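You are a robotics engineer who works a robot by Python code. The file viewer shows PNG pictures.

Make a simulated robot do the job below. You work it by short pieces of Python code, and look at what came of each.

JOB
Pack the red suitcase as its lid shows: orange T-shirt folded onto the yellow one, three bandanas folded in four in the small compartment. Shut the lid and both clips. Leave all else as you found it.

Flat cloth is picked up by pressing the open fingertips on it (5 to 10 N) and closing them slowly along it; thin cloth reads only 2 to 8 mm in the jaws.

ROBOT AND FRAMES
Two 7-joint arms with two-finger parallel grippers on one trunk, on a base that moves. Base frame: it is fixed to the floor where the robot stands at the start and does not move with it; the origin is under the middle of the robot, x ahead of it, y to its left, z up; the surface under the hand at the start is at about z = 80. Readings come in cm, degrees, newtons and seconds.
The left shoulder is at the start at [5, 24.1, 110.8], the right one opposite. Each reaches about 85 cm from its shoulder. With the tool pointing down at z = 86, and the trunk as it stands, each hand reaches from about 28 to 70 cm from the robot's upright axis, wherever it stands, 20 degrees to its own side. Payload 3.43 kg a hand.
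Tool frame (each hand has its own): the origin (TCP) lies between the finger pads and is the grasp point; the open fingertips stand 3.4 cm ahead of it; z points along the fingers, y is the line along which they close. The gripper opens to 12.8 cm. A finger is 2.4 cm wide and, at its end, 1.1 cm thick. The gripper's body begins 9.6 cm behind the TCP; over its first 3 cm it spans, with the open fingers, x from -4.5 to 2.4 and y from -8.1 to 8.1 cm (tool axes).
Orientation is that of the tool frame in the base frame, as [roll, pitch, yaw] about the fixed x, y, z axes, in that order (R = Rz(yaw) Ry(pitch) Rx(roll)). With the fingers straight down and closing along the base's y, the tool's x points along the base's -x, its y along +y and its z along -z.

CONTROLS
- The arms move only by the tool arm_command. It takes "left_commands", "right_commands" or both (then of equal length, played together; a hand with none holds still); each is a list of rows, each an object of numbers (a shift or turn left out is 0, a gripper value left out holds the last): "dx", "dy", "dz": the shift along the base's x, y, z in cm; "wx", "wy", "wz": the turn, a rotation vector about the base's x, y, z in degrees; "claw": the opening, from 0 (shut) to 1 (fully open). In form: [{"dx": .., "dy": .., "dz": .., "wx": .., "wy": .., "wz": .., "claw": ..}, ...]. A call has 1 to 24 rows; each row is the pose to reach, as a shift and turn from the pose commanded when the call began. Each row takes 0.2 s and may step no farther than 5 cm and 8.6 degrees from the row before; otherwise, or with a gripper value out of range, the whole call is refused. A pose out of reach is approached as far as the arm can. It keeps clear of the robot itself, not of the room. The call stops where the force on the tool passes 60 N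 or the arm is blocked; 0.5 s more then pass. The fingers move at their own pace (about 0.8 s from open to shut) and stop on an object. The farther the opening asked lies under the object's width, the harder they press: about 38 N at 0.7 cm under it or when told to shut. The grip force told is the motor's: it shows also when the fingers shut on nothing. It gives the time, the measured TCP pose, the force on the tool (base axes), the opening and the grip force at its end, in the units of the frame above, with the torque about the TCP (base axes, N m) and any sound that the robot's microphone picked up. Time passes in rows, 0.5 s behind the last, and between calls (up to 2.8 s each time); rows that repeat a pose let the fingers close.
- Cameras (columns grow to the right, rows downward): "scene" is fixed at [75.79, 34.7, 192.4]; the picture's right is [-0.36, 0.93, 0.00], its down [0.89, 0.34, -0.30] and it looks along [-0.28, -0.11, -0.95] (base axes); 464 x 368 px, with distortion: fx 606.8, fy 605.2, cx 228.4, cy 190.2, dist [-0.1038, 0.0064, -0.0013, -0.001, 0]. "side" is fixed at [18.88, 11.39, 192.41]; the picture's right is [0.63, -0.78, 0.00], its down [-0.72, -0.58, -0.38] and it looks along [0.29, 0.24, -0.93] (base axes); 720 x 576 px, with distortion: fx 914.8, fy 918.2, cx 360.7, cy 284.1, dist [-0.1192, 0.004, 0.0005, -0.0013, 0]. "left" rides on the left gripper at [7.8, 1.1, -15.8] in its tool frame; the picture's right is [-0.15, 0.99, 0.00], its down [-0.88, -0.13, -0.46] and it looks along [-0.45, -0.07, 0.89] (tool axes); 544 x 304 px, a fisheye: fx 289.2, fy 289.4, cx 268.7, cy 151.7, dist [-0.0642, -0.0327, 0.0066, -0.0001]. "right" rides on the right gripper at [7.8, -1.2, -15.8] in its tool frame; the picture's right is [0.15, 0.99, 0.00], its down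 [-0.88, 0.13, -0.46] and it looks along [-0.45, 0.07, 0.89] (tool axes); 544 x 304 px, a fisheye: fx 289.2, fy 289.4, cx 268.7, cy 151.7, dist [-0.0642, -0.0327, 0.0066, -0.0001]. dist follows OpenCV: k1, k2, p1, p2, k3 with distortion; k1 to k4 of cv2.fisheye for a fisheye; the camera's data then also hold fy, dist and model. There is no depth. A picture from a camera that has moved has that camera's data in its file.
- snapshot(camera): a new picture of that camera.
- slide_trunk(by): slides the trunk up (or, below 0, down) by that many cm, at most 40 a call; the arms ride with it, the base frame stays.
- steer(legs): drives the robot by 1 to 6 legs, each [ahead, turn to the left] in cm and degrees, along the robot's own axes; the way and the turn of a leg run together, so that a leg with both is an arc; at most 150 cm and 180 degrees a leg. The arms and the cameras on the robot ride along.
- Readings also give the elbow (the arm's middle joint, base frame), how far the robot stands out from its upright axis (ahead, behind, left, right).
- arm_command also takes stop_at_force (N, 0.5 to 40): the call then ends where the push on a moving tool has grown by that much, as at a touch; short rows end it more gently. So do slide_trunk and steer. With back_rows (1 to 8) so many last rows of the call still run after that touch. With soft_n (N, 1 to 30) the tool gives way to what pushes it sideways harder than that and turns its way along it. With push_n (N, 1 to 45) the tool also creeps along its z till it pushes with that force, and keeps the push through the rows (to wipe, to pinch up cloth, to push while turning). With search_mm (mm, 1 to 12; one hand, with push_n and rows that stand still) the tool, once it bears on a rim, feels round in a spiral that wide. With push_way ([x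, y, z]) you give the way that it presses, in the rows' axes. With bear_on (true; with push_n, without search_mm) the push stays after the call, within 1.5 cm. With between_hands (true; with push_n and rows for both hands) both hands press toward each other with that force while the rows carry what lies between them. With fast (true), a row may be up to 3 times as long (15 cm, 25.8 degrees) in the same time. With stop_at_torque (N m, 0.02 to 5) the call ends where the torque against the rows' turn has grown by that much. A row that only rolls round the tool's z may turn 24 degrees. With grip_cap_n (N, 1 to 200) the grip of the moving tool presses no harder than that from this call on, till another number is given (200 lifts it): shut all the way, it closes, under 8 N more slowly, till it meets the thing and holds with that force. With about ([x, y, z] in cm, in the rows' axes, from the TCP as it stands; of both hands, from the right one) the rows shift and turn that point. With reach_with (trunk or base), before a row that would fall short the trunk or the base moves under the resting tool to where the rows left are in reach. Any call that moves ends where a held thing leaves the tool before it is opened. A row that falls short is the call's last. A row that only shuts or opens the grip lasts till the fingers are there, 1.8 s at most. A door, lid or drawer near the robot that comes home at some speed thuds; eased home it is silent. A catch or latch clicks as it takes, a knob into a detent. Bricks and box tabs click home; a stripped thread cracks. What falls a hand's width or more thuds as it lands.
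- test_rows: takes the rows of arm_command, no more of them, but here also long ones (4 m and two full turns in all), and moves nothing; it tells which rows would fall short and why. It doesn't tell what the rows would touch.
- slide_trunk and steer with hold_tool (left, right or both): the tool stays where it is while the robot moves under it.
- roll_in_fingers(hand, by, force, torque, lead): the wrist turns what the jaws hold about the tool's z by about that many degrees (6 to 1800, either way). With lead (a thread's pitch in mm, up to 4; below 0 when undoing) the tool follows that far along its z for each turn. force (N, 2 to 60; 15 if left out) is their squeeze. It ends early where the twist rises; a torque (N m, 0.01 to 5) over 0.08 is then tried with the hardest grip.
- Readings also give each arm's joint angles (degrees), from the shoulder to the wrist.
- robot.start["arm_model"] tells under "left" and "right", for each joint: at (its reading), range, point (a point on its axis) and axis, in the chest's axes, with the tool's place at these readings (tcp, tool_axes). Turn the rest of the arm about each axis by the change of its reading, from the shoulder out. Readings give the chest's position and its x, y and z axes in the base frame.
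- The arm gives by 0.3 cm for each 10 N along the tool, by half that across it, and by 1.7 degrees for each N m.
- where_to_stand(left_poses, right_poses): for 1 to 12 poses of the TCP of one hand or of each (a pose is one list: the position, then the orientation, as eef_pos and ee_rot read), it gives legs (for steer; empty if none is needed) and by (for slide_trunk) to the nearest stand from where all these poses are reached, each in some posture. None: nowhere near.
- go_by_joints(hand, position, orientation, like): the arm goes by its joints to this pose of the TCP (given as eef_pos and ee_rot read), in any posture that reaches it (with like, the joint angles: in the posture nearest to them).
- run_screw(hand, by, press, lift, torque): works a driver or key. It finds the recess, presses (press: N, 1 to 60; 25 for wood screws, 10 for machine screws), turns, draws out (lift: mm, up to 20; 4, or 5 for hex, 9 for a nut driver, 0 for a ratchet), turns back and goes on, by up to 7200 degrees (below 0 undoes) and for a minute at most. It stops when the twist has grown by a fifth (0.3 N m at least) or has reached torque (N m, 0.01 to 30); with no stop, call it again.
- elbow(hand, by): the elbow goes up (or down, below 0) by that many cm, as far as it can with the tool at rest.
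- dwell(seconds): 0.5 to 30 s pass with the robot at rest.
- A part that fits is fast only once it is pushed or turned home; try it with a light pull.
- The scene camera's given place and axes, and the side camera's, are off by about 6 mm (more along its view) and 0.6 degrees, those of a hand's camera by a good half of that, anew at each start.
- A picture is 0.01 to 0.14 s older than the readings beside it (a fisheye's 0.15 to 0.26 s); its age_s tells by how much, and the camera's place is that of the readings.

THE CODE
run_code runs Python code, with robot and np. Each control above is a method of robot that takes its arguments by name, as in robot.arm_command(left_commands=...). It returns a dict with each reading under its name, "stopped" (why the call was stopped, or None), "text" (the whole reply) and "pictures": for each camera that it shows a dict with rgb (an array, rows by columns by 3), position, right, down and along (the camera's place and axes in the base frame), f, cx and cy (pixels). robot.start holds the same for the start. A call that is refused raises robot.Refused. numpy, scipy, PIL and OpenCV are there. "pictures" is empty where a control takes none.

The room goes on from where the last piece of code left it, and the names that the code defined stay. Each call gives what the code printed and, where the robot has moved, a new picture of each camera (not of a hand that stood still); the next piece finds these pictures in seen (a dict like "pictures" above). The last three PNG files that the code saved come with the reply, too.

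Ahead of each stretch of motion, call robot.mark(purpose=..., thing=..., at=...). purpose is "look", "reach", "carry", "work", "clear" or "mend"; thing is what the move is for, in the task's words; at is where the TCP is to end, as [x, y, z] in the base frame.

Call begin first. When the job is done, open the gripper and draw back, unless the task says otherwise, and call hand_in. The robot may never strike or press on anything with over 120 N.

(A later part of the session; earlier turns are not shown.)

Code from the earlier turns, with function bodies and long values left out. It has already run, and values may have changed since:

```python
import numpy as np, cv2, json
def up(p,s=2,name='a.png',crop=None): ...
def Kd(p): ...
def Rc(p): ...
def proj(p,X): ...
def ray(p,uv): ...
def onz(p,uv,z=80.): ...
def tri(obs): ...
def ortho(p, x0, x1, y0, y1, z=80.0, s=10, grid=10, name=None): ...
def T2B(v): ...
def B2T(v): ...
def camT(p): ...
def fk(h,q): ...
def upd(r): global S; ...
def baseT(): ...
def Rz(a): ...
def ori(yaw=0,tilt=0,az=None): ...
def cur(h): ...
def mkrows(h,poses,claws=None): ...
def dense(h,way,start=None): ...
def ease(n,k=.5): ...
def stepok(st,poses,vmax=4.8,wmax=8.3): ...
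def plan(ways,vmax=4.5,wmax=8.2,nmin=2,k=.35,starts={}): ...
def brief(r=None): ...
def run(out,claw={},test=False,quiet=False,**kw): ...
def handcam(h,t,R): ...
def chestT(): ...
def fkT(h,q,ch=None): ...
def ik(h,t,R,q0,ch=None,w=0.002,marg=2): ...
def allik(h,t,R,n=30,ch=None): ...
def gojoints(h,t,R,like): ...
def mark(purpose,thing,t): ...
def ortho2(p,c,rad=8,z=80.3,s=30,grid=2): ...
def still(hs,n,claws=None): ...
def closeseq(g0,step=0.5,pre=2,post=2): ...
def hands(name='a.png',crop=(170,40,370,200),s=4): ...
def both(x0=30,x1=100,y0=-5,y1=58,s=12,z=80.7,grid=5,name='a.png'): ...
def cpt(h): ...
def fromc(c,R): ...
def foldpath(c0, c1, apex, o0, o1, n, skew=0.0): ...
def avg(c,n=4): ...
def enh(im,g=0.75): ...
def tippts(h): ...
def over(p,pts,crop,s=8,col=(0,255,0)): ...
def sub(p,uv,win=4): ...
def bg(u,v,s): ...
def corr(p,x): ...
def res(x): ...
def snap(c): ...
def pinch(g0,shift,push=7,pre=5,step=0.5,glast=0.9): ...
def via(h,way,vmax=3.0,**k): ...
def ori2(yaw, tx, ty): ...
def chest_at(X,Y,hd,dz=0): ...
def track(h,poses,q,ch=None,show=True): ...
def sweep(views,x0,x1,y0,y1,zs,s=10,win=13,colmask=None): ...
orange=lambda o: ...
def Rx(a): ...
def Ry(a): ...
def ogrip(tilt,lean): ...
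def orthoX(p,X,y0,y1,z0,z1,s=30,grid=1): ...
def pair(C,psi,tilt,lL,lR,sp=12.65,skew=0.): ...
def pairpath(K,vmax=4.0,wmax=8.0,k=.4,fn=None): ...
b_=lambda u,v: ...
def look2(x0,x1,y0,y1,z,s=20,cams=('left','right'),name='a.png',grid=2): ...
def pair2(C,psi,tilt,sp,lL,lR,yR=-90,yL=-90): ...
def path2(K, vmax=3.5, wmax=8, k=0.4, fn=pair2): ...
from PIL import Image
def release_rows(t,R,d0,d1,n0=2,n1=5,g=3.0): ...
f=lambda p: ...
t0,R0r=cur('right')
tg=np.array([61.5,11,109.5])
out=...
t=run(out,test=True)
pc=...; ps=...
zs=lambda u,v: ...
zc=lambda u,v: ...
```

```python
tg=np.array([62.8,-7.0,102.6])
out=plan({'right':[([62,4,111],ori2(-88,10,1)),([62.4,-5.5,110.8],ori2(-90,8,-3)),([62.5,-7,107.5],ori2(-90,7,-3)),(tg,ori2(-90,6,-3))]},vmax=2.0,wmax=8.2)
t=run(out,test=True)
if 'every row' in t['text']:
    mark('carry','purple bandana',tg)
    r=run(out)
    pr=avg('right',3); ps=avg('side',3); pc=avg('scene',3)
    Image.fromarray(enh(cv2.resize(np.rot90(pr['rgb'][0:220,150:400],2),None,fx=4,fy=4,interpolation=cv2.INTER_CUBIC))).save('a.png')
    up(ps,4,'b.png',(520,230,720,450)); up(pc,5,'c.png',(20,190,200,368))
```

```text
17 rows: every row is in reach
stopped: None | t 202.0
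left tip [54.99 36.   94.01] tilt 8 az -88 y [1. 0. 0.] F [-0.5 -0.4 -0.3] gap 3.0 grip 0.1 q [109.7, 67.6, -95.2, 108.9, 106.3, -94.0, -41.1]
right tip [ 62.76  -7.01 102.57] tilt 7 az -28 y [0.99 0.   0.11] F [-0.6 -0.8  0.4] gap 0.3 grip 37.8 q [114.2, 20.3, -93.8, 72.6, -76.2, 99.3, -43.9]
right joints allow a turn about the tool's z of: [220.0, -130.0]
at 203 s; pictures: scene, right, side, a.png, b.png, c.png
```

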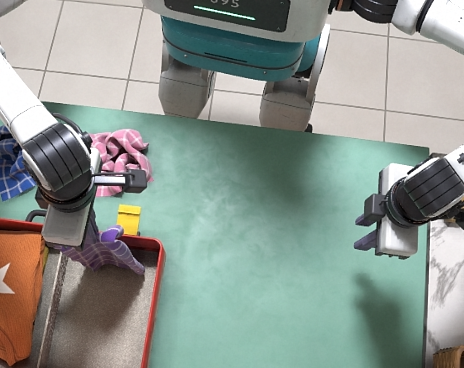

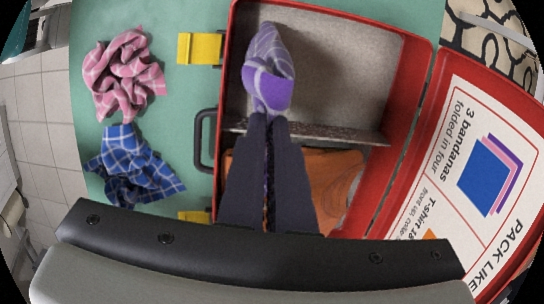

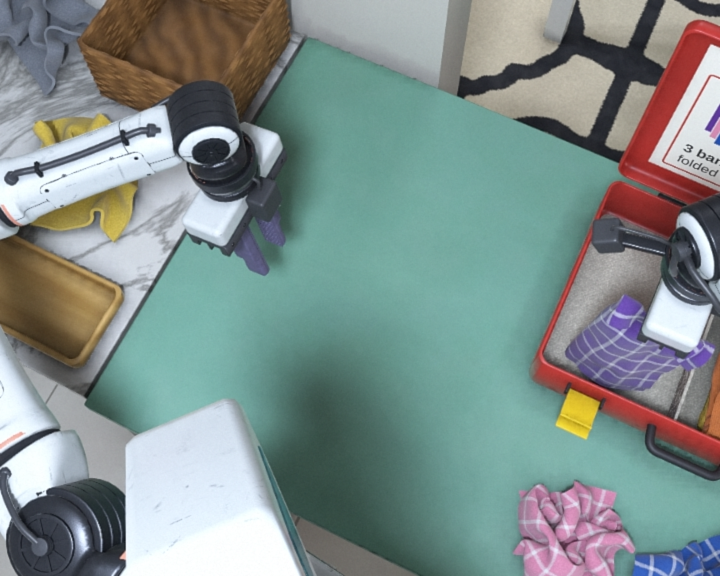

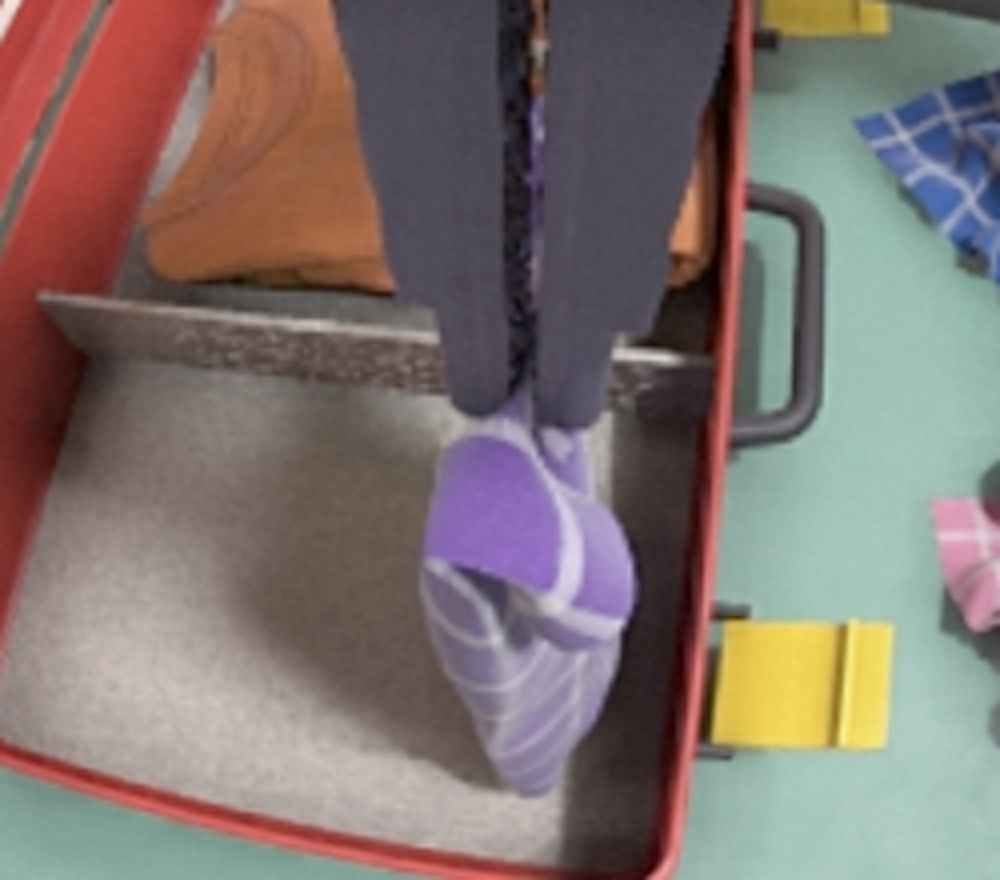

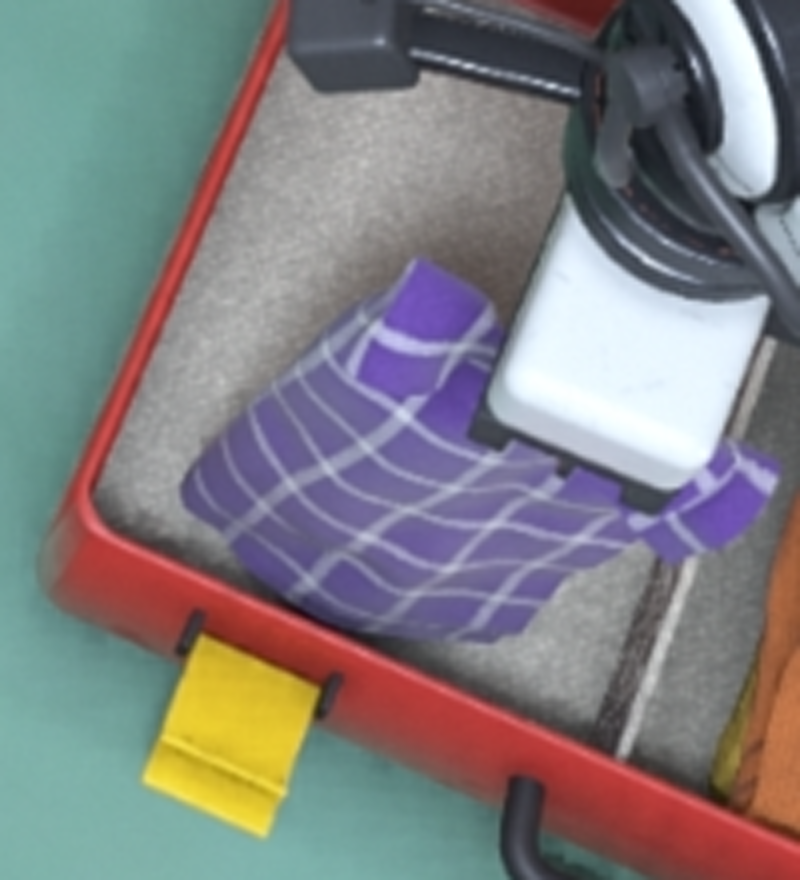

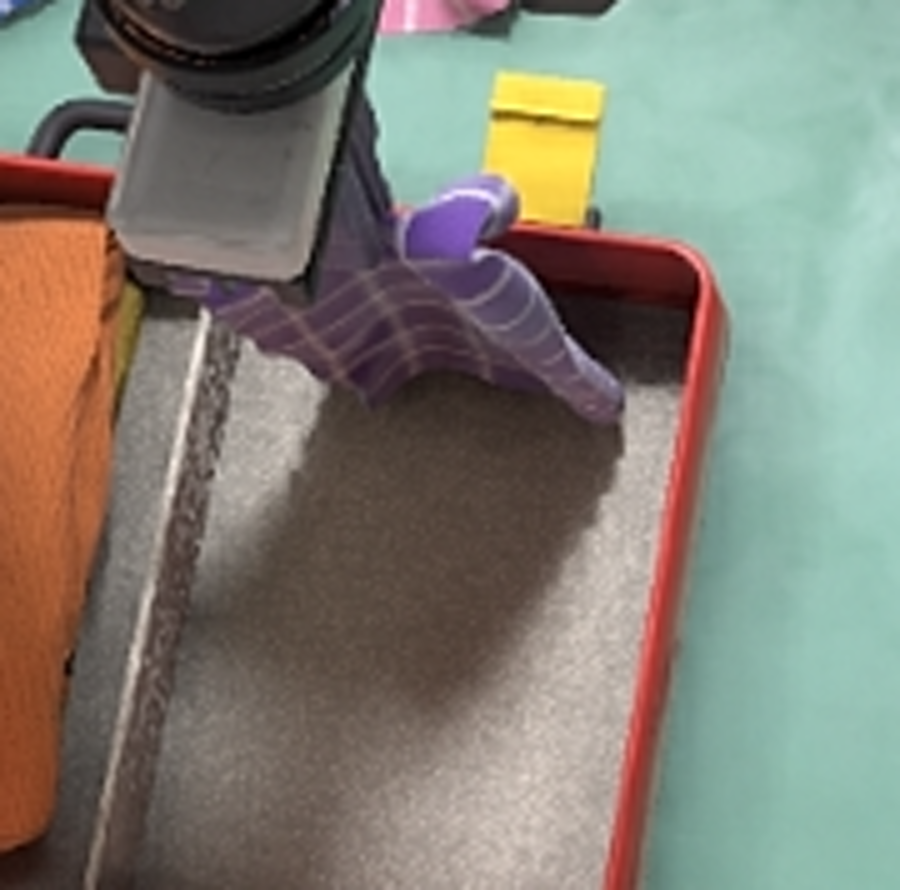

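```python
zs=lambda u,v:(520+(u+.5)/4-.5,230+(v+.5)/4-.5); zc=lambda u,v:(20+(u+.5)/5-.5,190+(v+.5)/5-.5); zr=lambda u,v:(399-((u+.5)/4-.5),219-((v+.5)/4-.5))
print('crease bottom',tri([(ps,zs(183,497)),(pc,zc(622,412)),(pr,zr(527,793))]))
print('near open corner',[onz(ps,zs(492,642),z).round(1) for z in (81,82,83)])
print('far open corner',[onz(pc,zc(373,408),z).round(1) for z in (81,82,83)])
print('top crease',tri([(ps,zs(420,260)),(pc,zc(472,255)),(pr,zr(428,555))]))
print('top open',[onz(ps,zs(778,462),z).round(1) for z in (100,101,102)])
```

```text
crease bottom (array([63.80029267, -1.0424836 , 80.988478  ]), [0.05, 0.1, 0.11])
near open corner [array([ 63.5, -11.8,  81. ]), array([ 63.1, -11.6,  82. ]), array([ 62.8, -11.5,  83. ])]
far open corner [array([ 64.8, -10.2,  81. ]), array([ 64.9, -10. ,  82. ]), array([65.1, -9.7, 83. ])]
top crease (array([ 63.45054241,  -2.60158257, 104.45239428]), [0.1, 0.13, 0.08])
top open [array([ 64.3, -14.1, 100. ]), array([ 63.9, -13.9, 101. ]), array([ 63.4, -13.6, 102. ])]
at 203 s; pictures: none, as the robot has not moved
```

```python
tg=np.array([80.0,-6.7,89.6])
out=plan({'right':[([66.3,-7,101.2],ori2(-90,8,-3)),([73,-6.9,95.6],ori2(-90,14,-3)),(tg,ori2(-90,21,-2))]},vmax=1.8,wmax=8.2)
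t=run(out,test=True)
if 'every row' in t['text']:
    mark('work','purple bandana',tg)
    r=run(out)
    pr=avg('right',3); ps=avg('side',3); pc=avg('scene',3)
    Image.fromarray(enh(cv2.resize(np.rot90(pr['rgb'][0:240,60:400],2),None,fx=3.5,fy=3.5,interpolation=cv2.INTER_CUBIC))).save('a.png')
    Image.fromarray(enh(np.hstack([ortho(p,56,88,-18,6,z=81.1,s=22,grid=2) for p in (ps,pc,pr)]))).save('b.png')
```

```text
15 rows: every row is in reach
stopped: None | t 206.1
left tip [55.   35.99 94.02] tilt 8 az -88 y [1.   0.   0.01] F [ 0.1 -0.3 -0.8] gap 3.0 grip 0.0 q [109.7, 67.5, -95.2, 108.9, 106.3, -94.0, -41.1]
right tip [79.97 -6.73 89.61] tilt 21 az -5 y [0.93 0.01 0.36] F [-0.5 -0.4  0.7] gap 0.3 grip 38.2 q [97.2, 6.0, -98.8, 41.8, -91.4, 72.7, -59.4]
right joints allow a turn about the tool's z of: [230.0, -110.0]
at 206 s; pictures: scene, right, side, a.png, b.png
```

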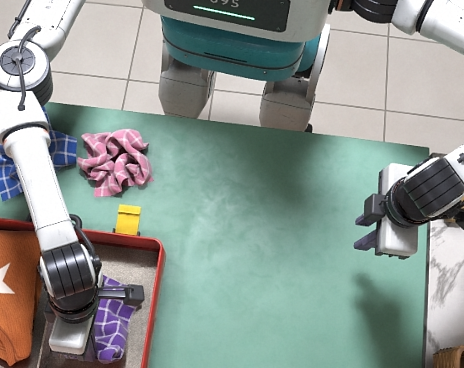

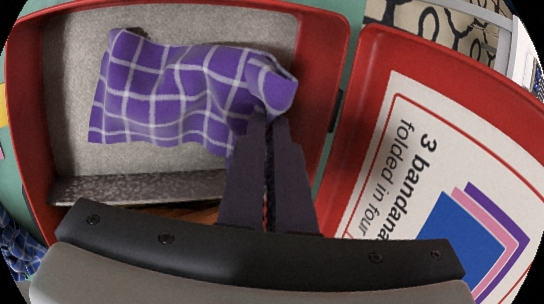

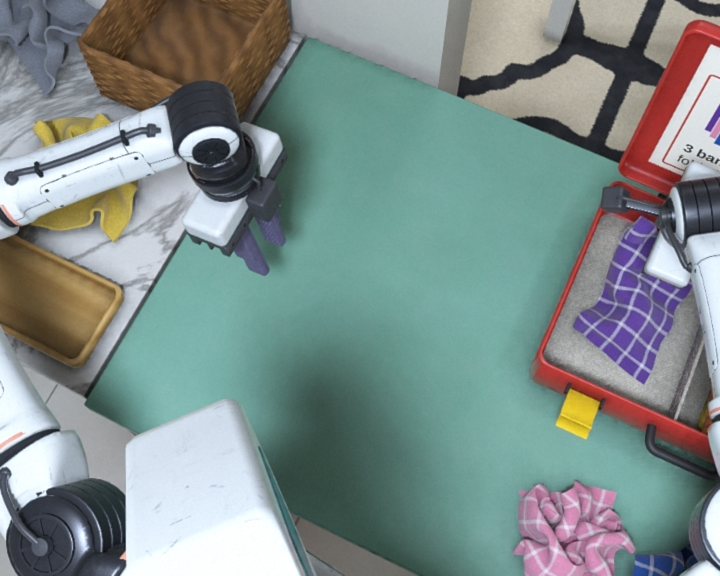

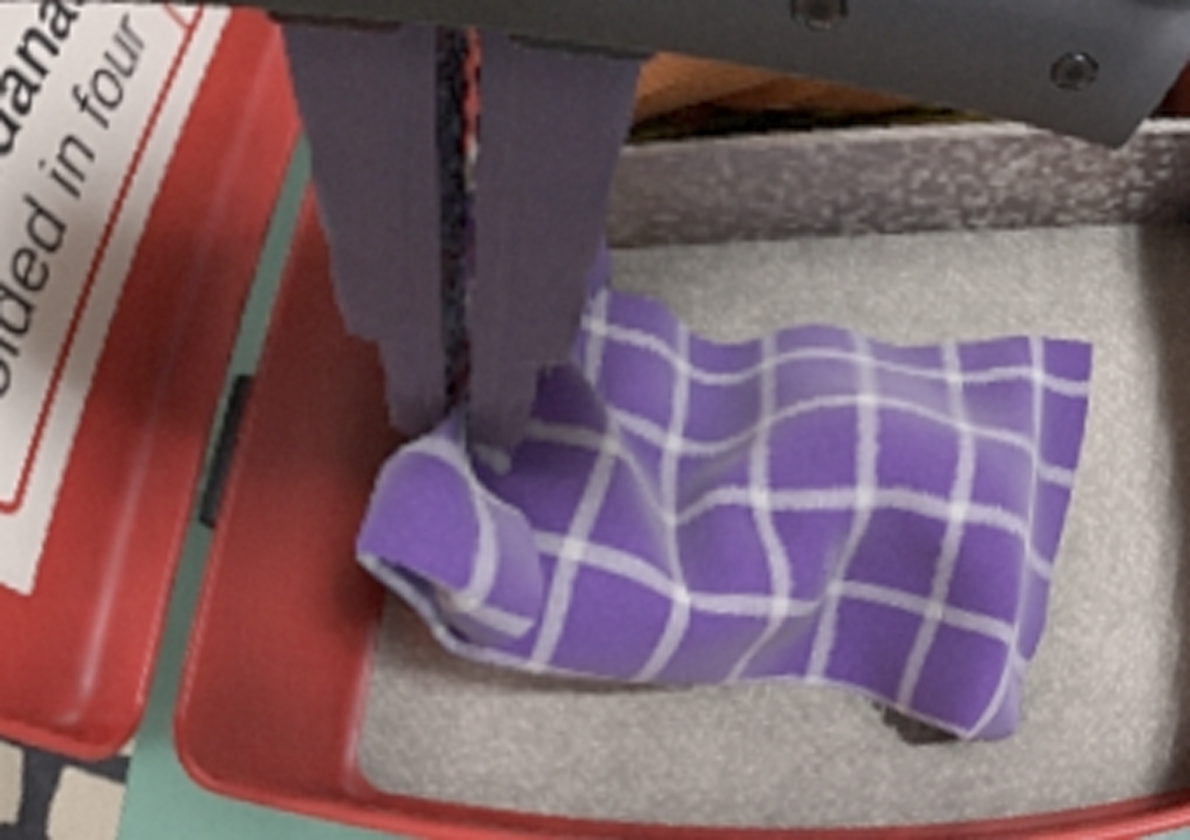

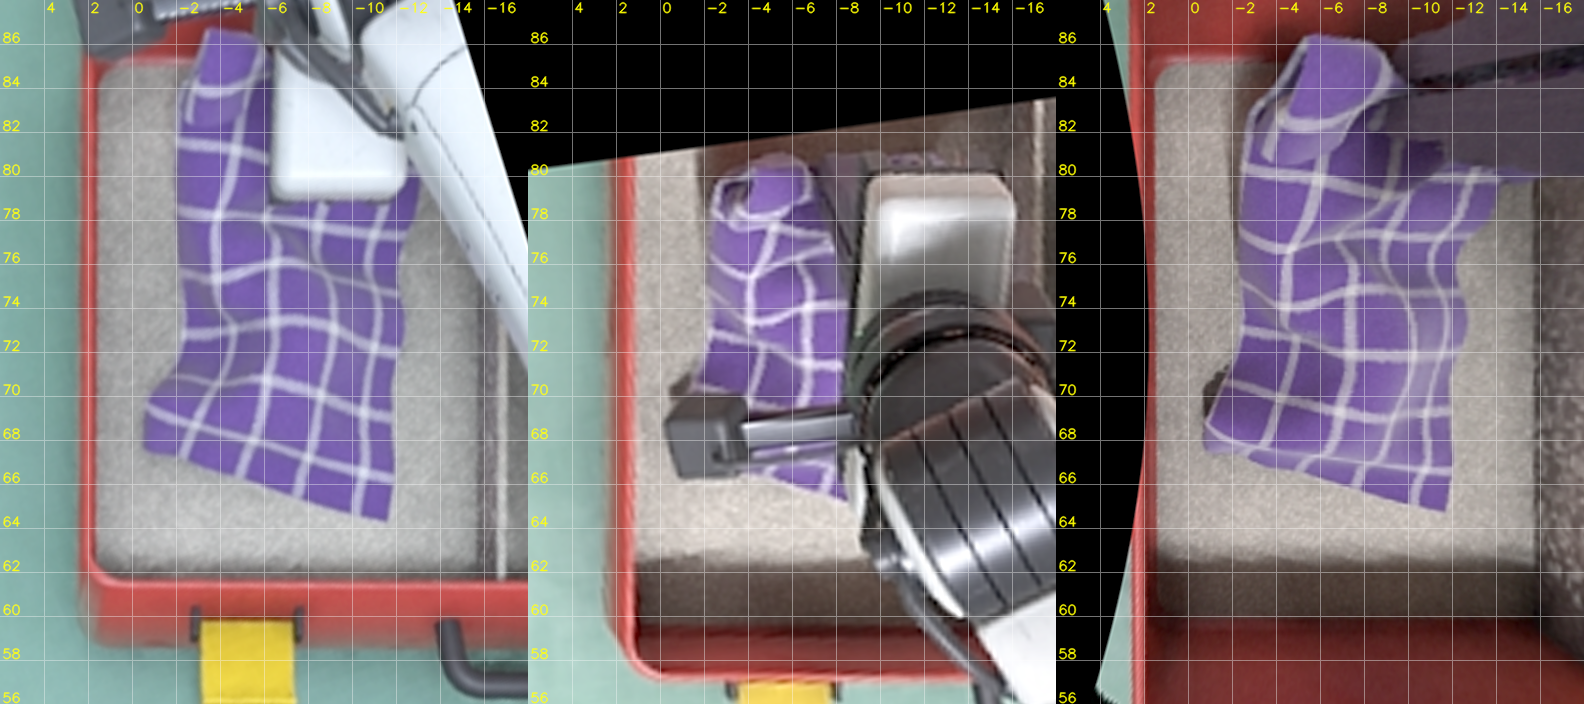

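```python
pr=avg('right',6); ps=avg('side',6); pc=avg('scene',6)
Image.fromarray(enh(cv2.resize(ps['rgb'][205:395,560:705],None,fx=6,fy=6,interpolation=cv2.INTER_CUBIC))).save('a.png')
Image.fromarray(enh(cv2.resize(pr['rgb'][15:175,75:310],None,fx=6,fy=6,interpolation=cv2.INTER_CUBIC))).save('b.png')
Image.fromarray(enh(cv2.resize(pc['rgb'][262:368,70:160],None,fx=9,fy=9,interpolation=cv2.INTER_CUBIC))).save('c.png')
```

```text
at 206 s; pictures: a.png, b.png, c.png
```

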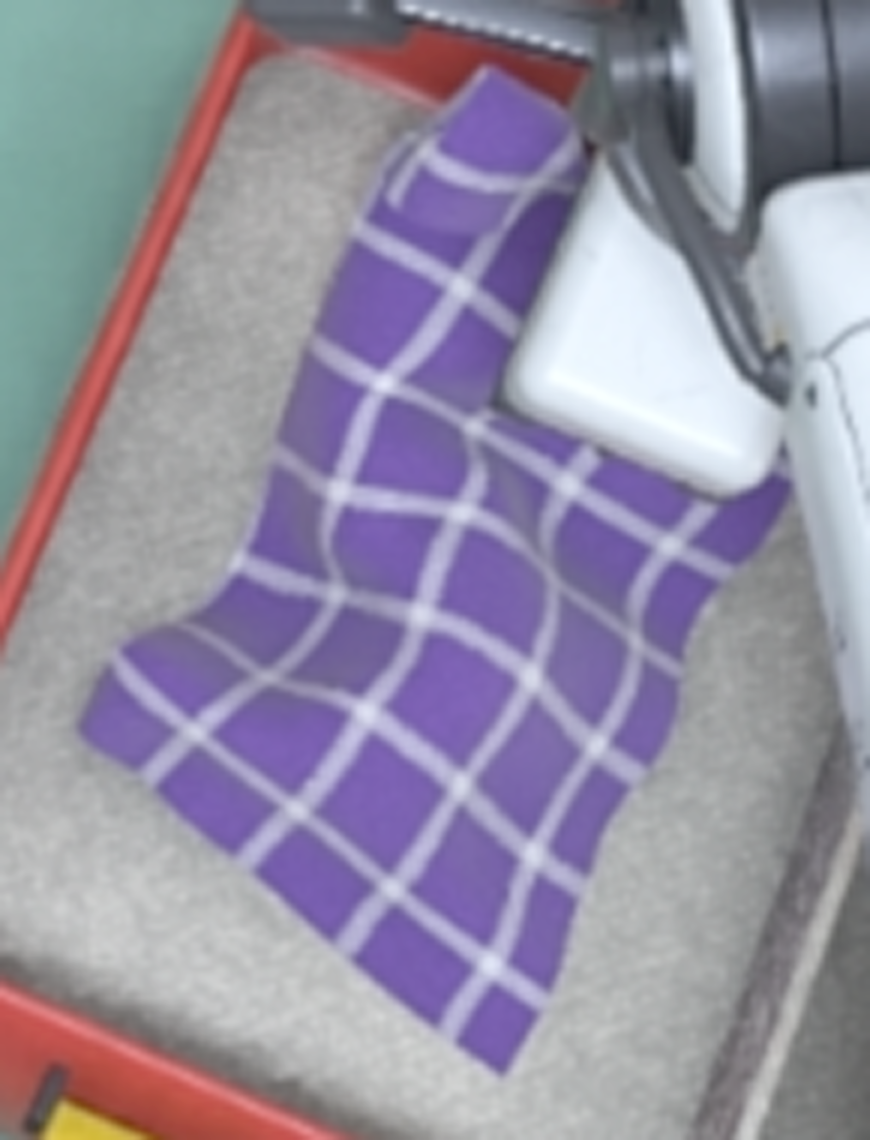

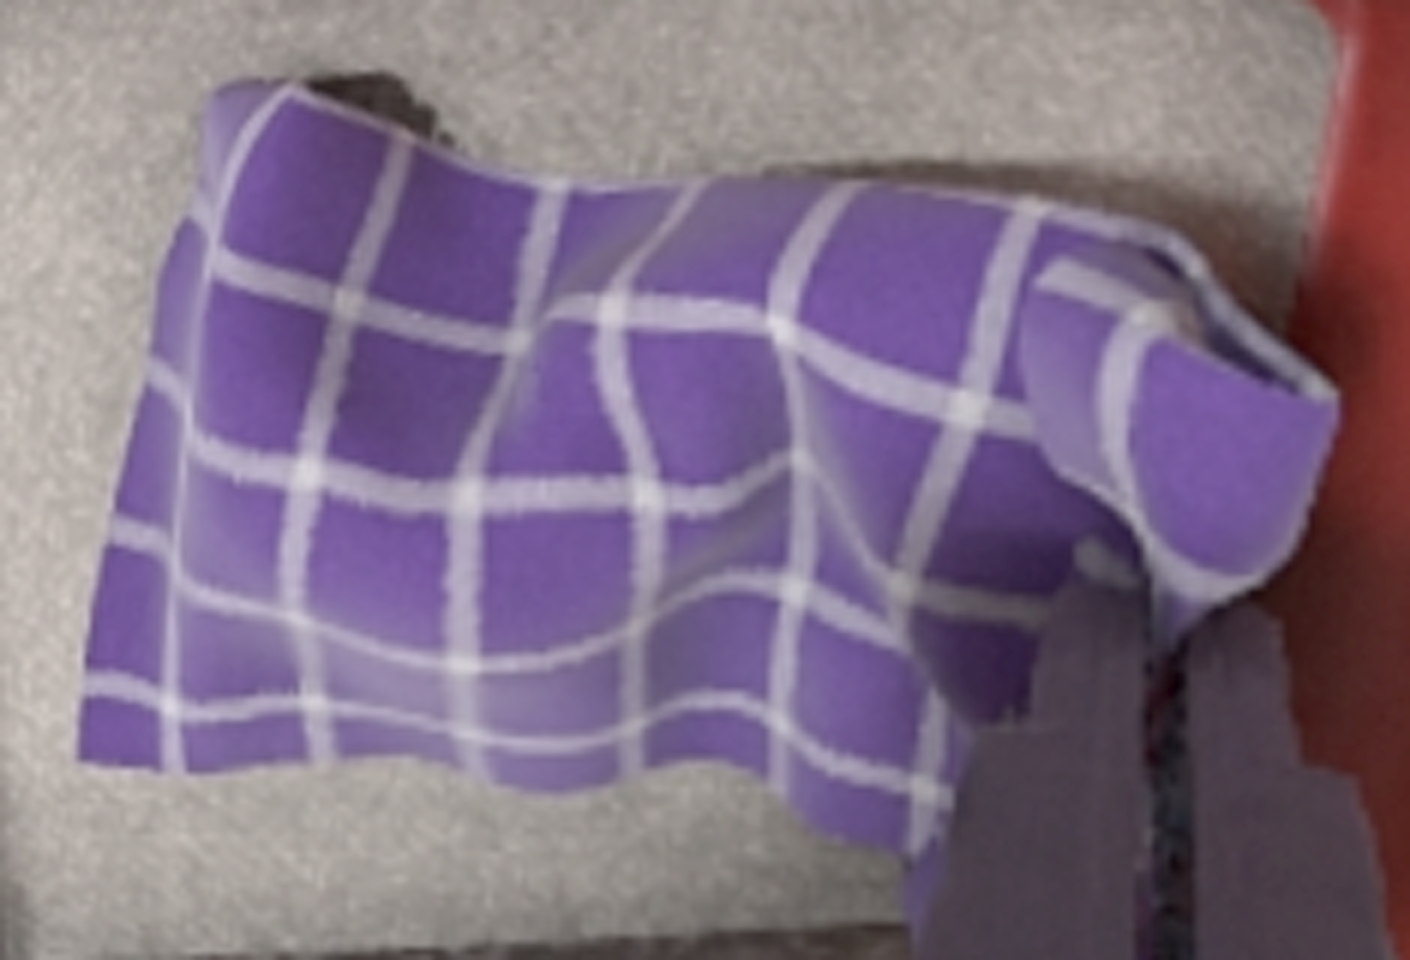

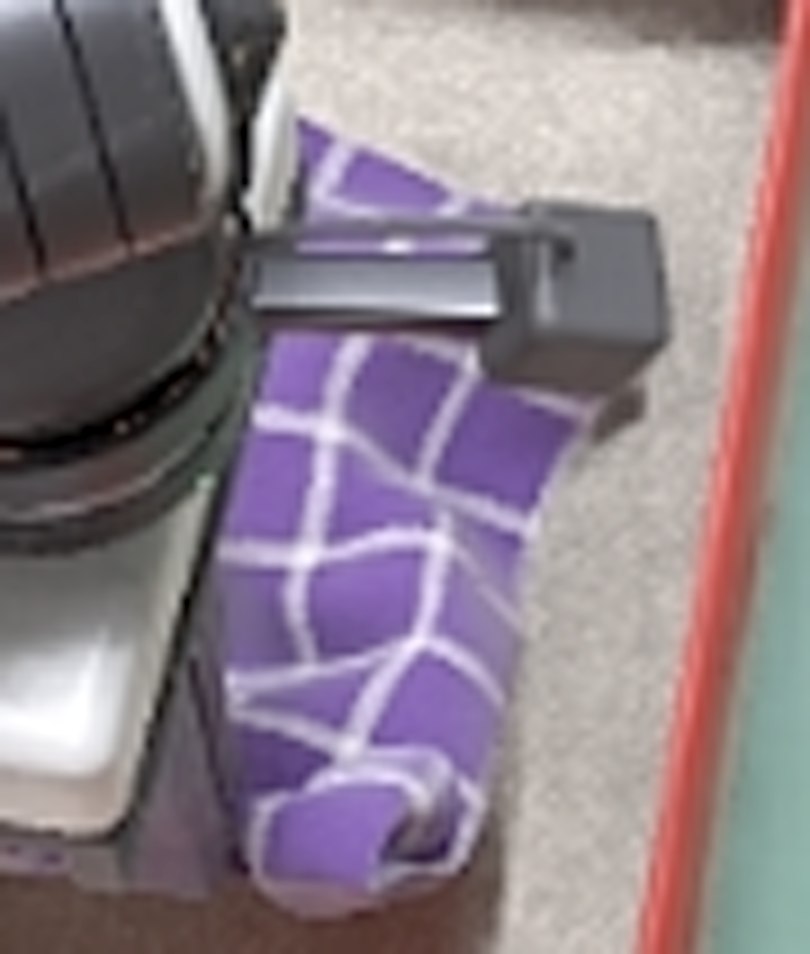

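```python
zs=lambda u,v:(560+(u+.5)/6-.5,205+(v+.5)/6-.5); zr=lambda u,v:(75+(u+.5)/6-.5,15+(v+.5)/6-.5)
A=[[(492,968),(392,888),(298,810),(197,735),(115,657)],[(535,858),(462,788),(368,712),(267,678),(182,627)],[(597,745),(532,680),(425,615),(338,597),(240,565)],[(638,642),(553,580),(462,512),(340,493),(278,452)],[(672,543),(568,487),(477,428),(385,385),(312,345)]]
B=[[(172,708),(178,570),(187,420),(212,255),(290,90)],[(312,700),(297,620),(307,470),(347,302),(405,135)],[(470,735),(465,665),(468,495),(520,340),(550,182)],[(632,728),(643,632),(648,497),(612,312),(700,183)],[(780,722),(795,590),(800,460),(782,325),(855,185)]]
for a_,b_ in zip(A,B):
    print(' | '.join('%.1f %.1f %.1f (%.1f)'%(*q[0],max(q[1])) for q in [tri([(ps,zs(*u)),(pr,zr(*v))]) for u,v in zip(a_,b_)]))
print(tri([(ps,zs(503,1075)),(pr,zr(78,762))]), tri([(ps,zs(460,288)),(pr,zr(970,408))]))
```

```text
66.6 -10.7 81.0 (0.1) | 67.1 -8.1 81.6 (0.1) | 67.5 -5.5 82.3 (0.1) | 67.9 -2.9 82.7 (0.1) | 69.0 -0.7 82.4 (0.1)
69.2 -10.7 81.2 (0.1) | 69.2 -8.5 83.0 (0.1) | 69.6 -5.9 83.8 (0.0) | 70.0 -3.8 82.3 (0.1) | 70.7 -1.7 81.4 (0.1)
71.9 -11.0 82.0 (0.1) | 71.9 -8.9 83.7 (0.1) | 71.9 -6.2 84.2 (0.0) | 72.6 -4.6 81.9 (0.0) | 72.9 -2.5 80.6 (0.0)
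74.6 -11.0 81.9 (0.1) | 74.5 -8.7 83.1 (0.1) | 74.4 -6.2 84.4 (0.1) | 73.8 -3.6 84.2 (0.1) | 75.1 -2.2 82.2 (0.0)
77.0 -10.9 82.1 (0.1) | 76.9 -8.3 82.7 (0.1) | 76.6 -5.8 84.0 (0.0) | 76.0 -3.5 85.4 (0.0) | 77.0 -1.9 83.7 (0.0)
(array([ 64.5669229 , -11.79422879,  80.67604484]), [0.15, 0.15]) (array([78.1802019 , -4.16590274, 86.67162563]), [0.07, 0.07])
at 206 s; pictures: none, as the robot has not moved
```

```python
tg=np.array([67.3,-6.9,98.3])
out=plan({'right':[([74,-6.8,93.6],ori2(-90,14,0)),(tg,ori2(-90,9,3))]},vmax=2.0,wmax=8.2)
t=run(out,test=True)
if 'every row' in t['text']:
    mark('mend','purple bandana',tg)
    r=run(out)
    pr=avg('right',4); ps=avg('side',4); pc=avg('scene',4)
    Image.fromarray(enh(cv2.resize(np.rot90(pr['rgb'][0:200,170:380],2),None,fx=5,fy=5,interpolation=cv2.INTER_CUBIC))).save('a.png')
    Image.fromarray(enh(cv2.resize(ps['rgb'][250:410,550:710],None,fx=6,fy=6,interpolation=cv2.INTER_CUBIC))).save('b.png')
    Image.fromarray(enh(cv2.resize(pc['rgb'][230:340,50:170],None,fx=8,fy=8,interpolation=cv2.INTER_CUBIC))).save('c.png')
```

```text
9 rows: every row is in reach
stopped: None | t 208.4
left tip [54.98 36.   94.01] tilt 8 az -88 y [1. 0. 0.] F [-0.1 -0.8 -0.5] gap 3.0 grip 0.0 q [109.7, 67.6, -95.2, 108.9, 106.3, -94.0, -41.1]
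right tip [67.32 -6.85 98.36] tilt 9 az 18 y [ 0.99 -0.01  0.15] F [ 0.6  0.1 -1.2] gap 0.3 grip 38.1 q [108.2, 21.0, -94.0, 67.9, -78.8, 90.1, -48.9]
right joints allow a turn about the tool's z of: [240.0, -120.0]
at 209 s; pictures: scene, right, side, a.png, b.png, c.png
```

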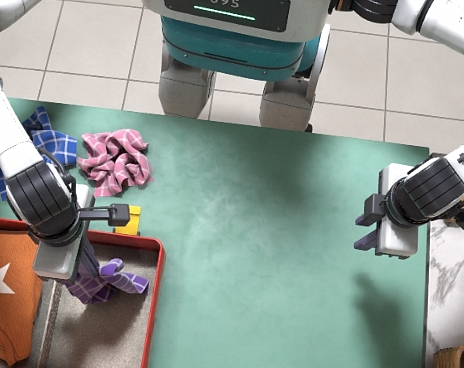

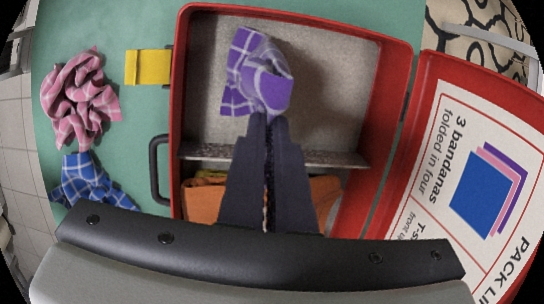

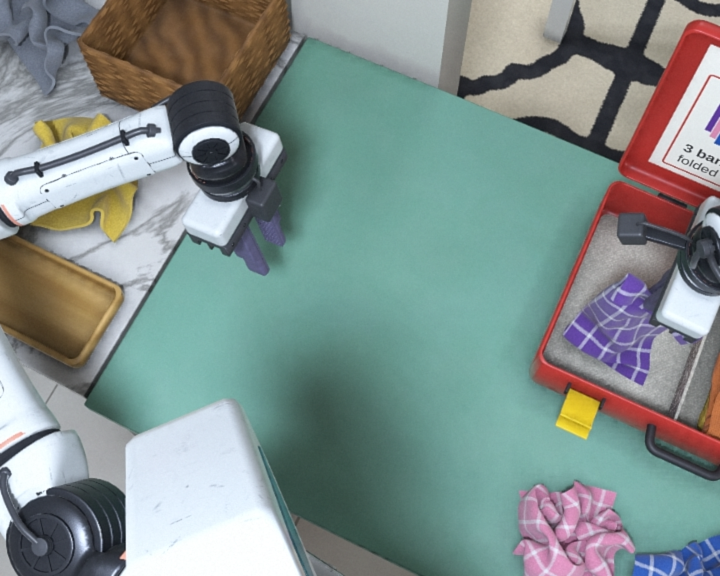

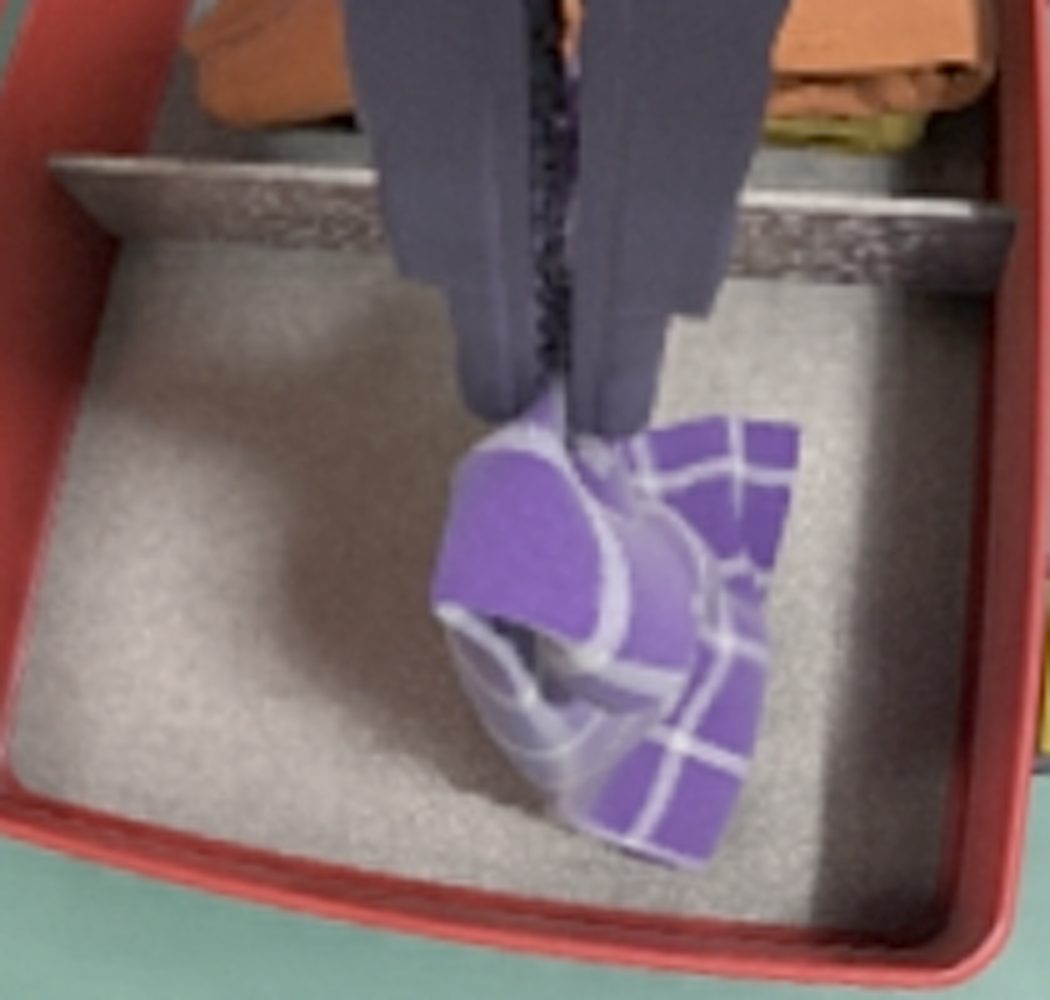

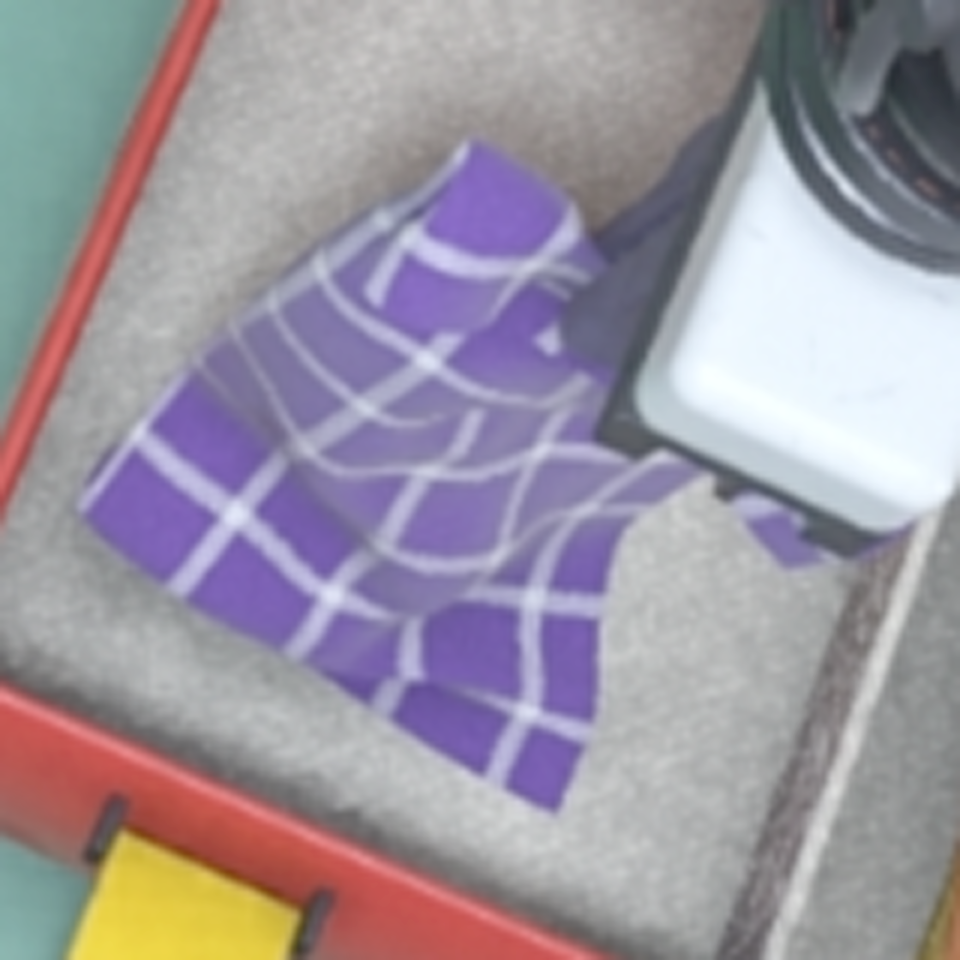

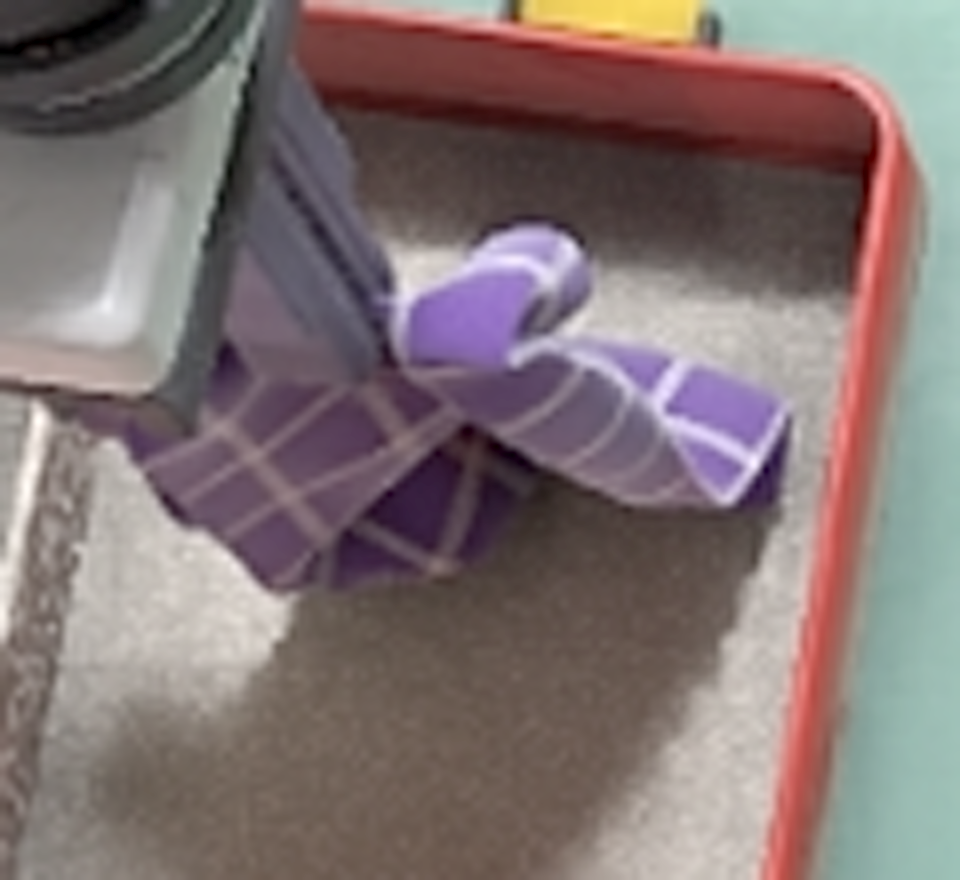

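```python
tg=np.array([76.6,-6.5,88.9])
out=plan({'right':[([71.6,-6.7,93.6],ori2(-90,17,1)),(tg,ori2(-90,22,0))]},vmax=1.5,wmax=8.2)
t=run(out,test=True)
if 'every row' in t['text']:
    mark('work','purple bandana',tg)
    r=run(out)
    pr=avg('right',4); ps=avg('side',4); pc=avg('scene',4)
    Image.fromarray(enh(cv2.resize(pr['rgb'][0:180,90:330],None,fx=5,fy=5,interpolation=cv2.INTER_CUBIC))).save('a.png')
    Image.fromarray(enh(np.hstack([ortho(p,56,88,-18,6,z=81.1,s=22,grid=2) for p in (ps,pc,pr)]))).save('b.png')
```

```text
11 rows: every row is in reach
stopped: None | t 211.6
left tip [55.01 36.   94.01] tilt 8 az -88 y [1. 0. 0.] F [-0.  -0.9 -0.5] gap 3.0 grip 0.0 q [109.7, 67.5, -95.2, 108.9, 106.3, -94.0, -41.1]
right tip [76.63 -6.54 88.8 ] tilt 22 az -0 y [0.93 0.   0.37] F [-2.2 -0.3  0.7] gap 0.3 grip 38.1 q [98.2, 15.6, -99.5, 61.3, -93.9, 70.5, -48.8]
right joints allow a turn about the tool's z of: [220.0, -120.0]
at 212 s; pictures: scene, right, side, a.png, b.png
```

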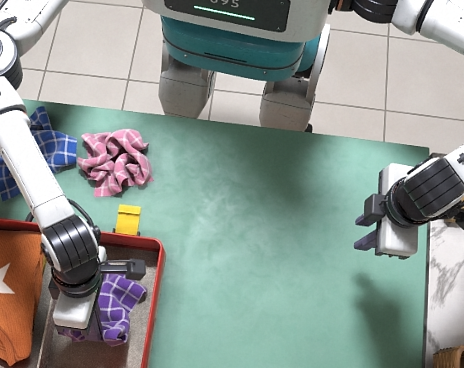

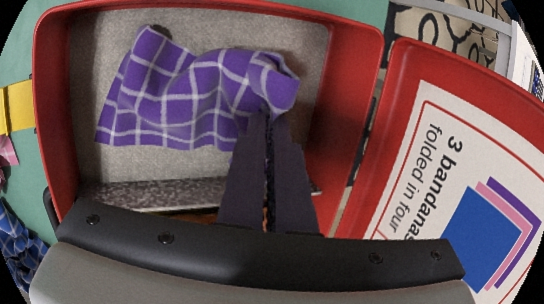

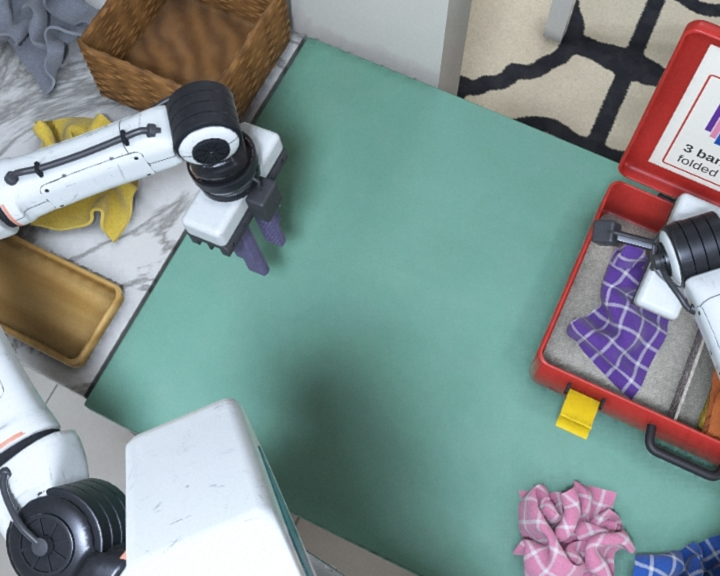

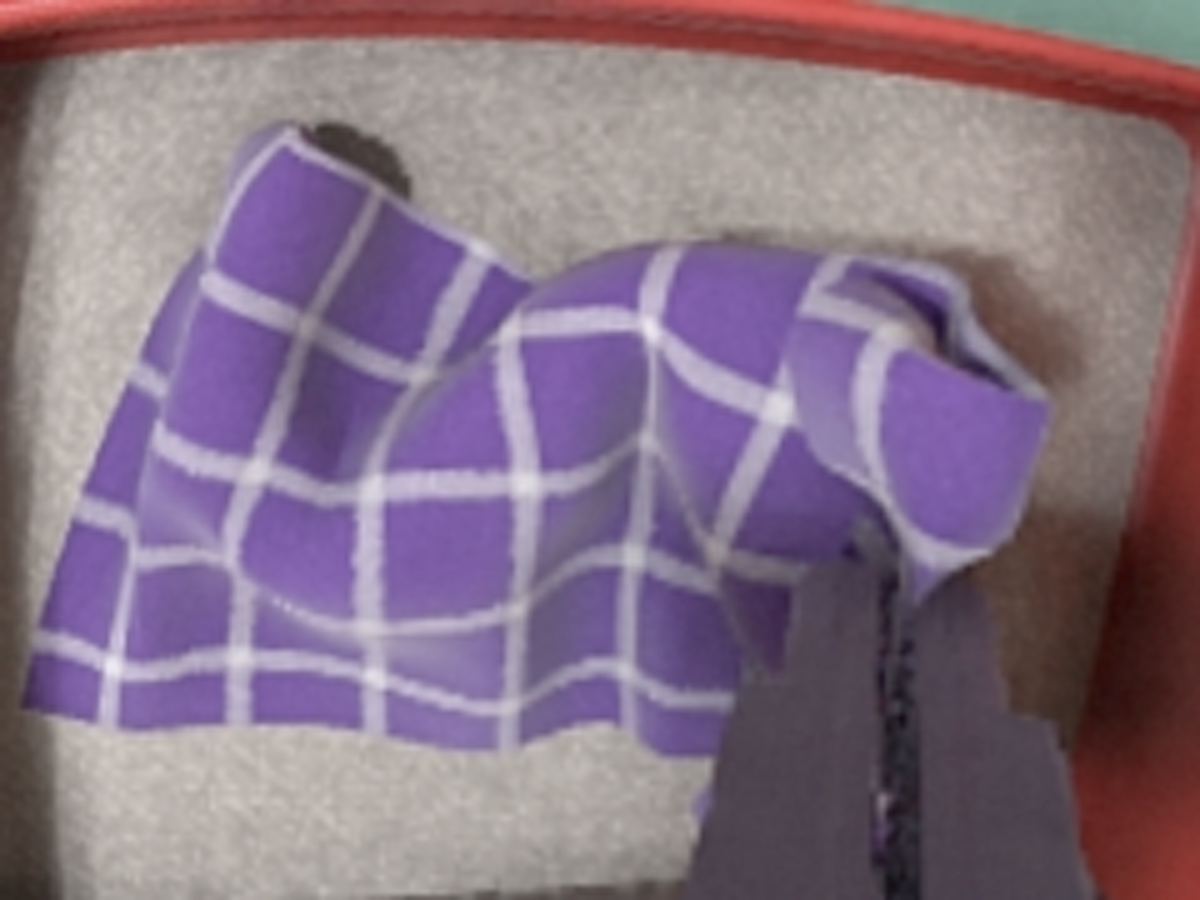

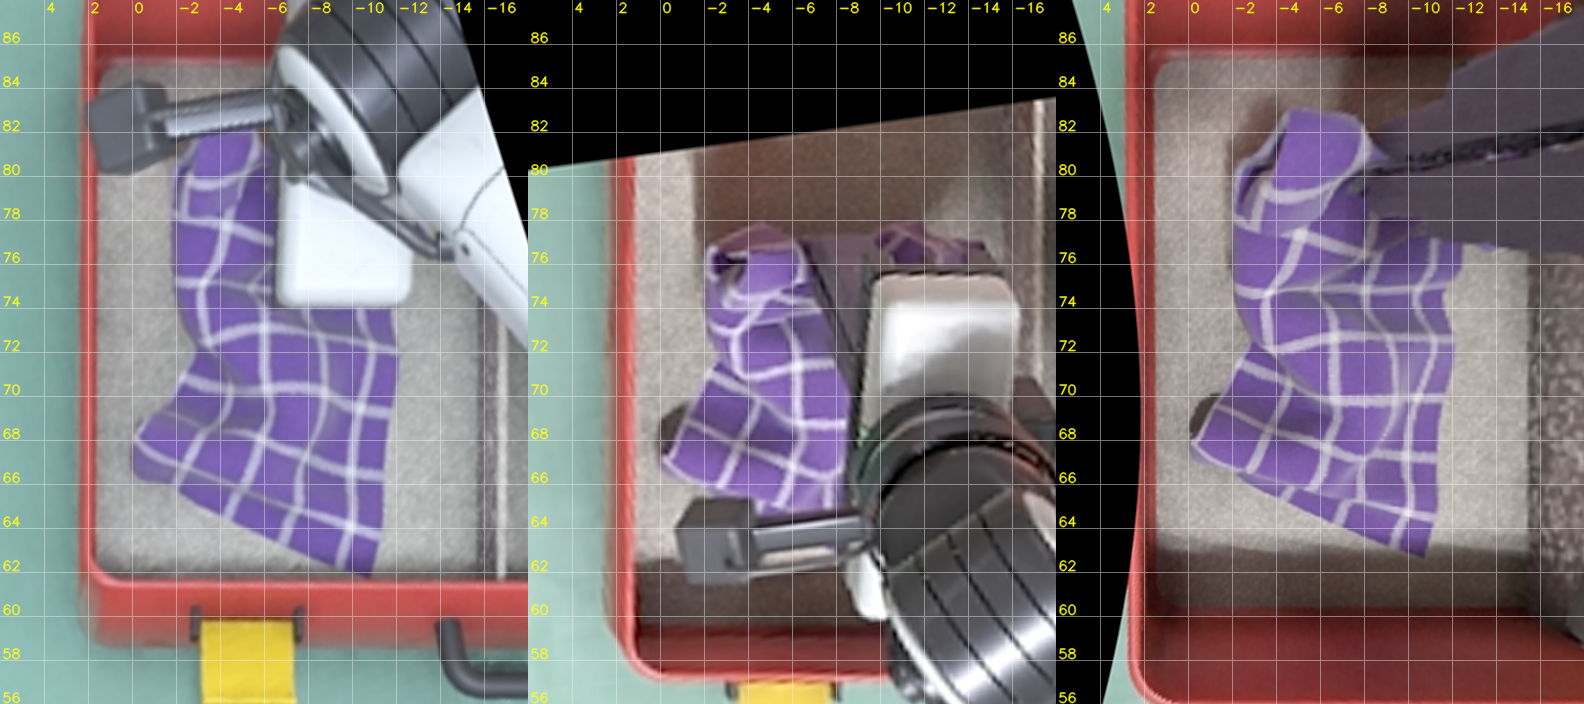

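```python
tg=np.array([42.5,13,81.5])
o1=plan({'right':[([70.5,-6.5,99],ori2(-90,15,0)),([68,-5.5,109.5],ori2(-90,15,0)),([68.5,2,111.7],ori2(-90,17,3)),([69.5,11,109],ori2(-90,18,7)),([68.5,13,102],ori2(-90,16,5)),([61,13,94],ori2(-90,10,2)),([51,13,84.5],ori2(-90,4,0)),(tg,ori2(-90,0,0))]},vmax=3.0,wmax=8.2,k=.25)
t=run(o1,test=True)
if 'every row' in t['text']:
    mark('mend','purple bandana',tg)
    r=run(o1)
    pr=avg('right',4); ps=avg('side',4); pc=avg('scene',4)
    Image.fromarray(enh(cv2.resize(np.rot90(pr['rgb'][0:230,180:500],2),None,fx=4,fy=4,interpolation=cv2.INTER_CUBIC))).save('a.png')
    Image.fromarray(enh(np.hstack([ortho(p,34,70,2,24,z=80.5,s=22,grid=2) for p in (ps,pc,pr)]))).save('b.png')
```

```text
36 rows: every row is in reach
stopped: None | t 219.9
left tip [55.   36.01 94.01] tilt 8 az -88 y [1. 0. 0.] F [-0.4 -0.1 -0.9] gap 3.0 grip 0.1 q [109.7, 67.6, -95.2, 108.9, 106.3, -93.9, -41.1]
right tip [42.56 12.98 81.58] tilt 0 az -153 y [ 1.  0. -0.] F [-0.6 -1.1 -0.6] gap 0.3 grip 38.0 q [99.3, 1.6, -102.0, 104.6, -83.6, 76.5, 4.8]
right joints allow a turn about the tool's z of: [170.0, -170.0]
at 220 s; pictures: scene, right, side, a.png, b.png
```

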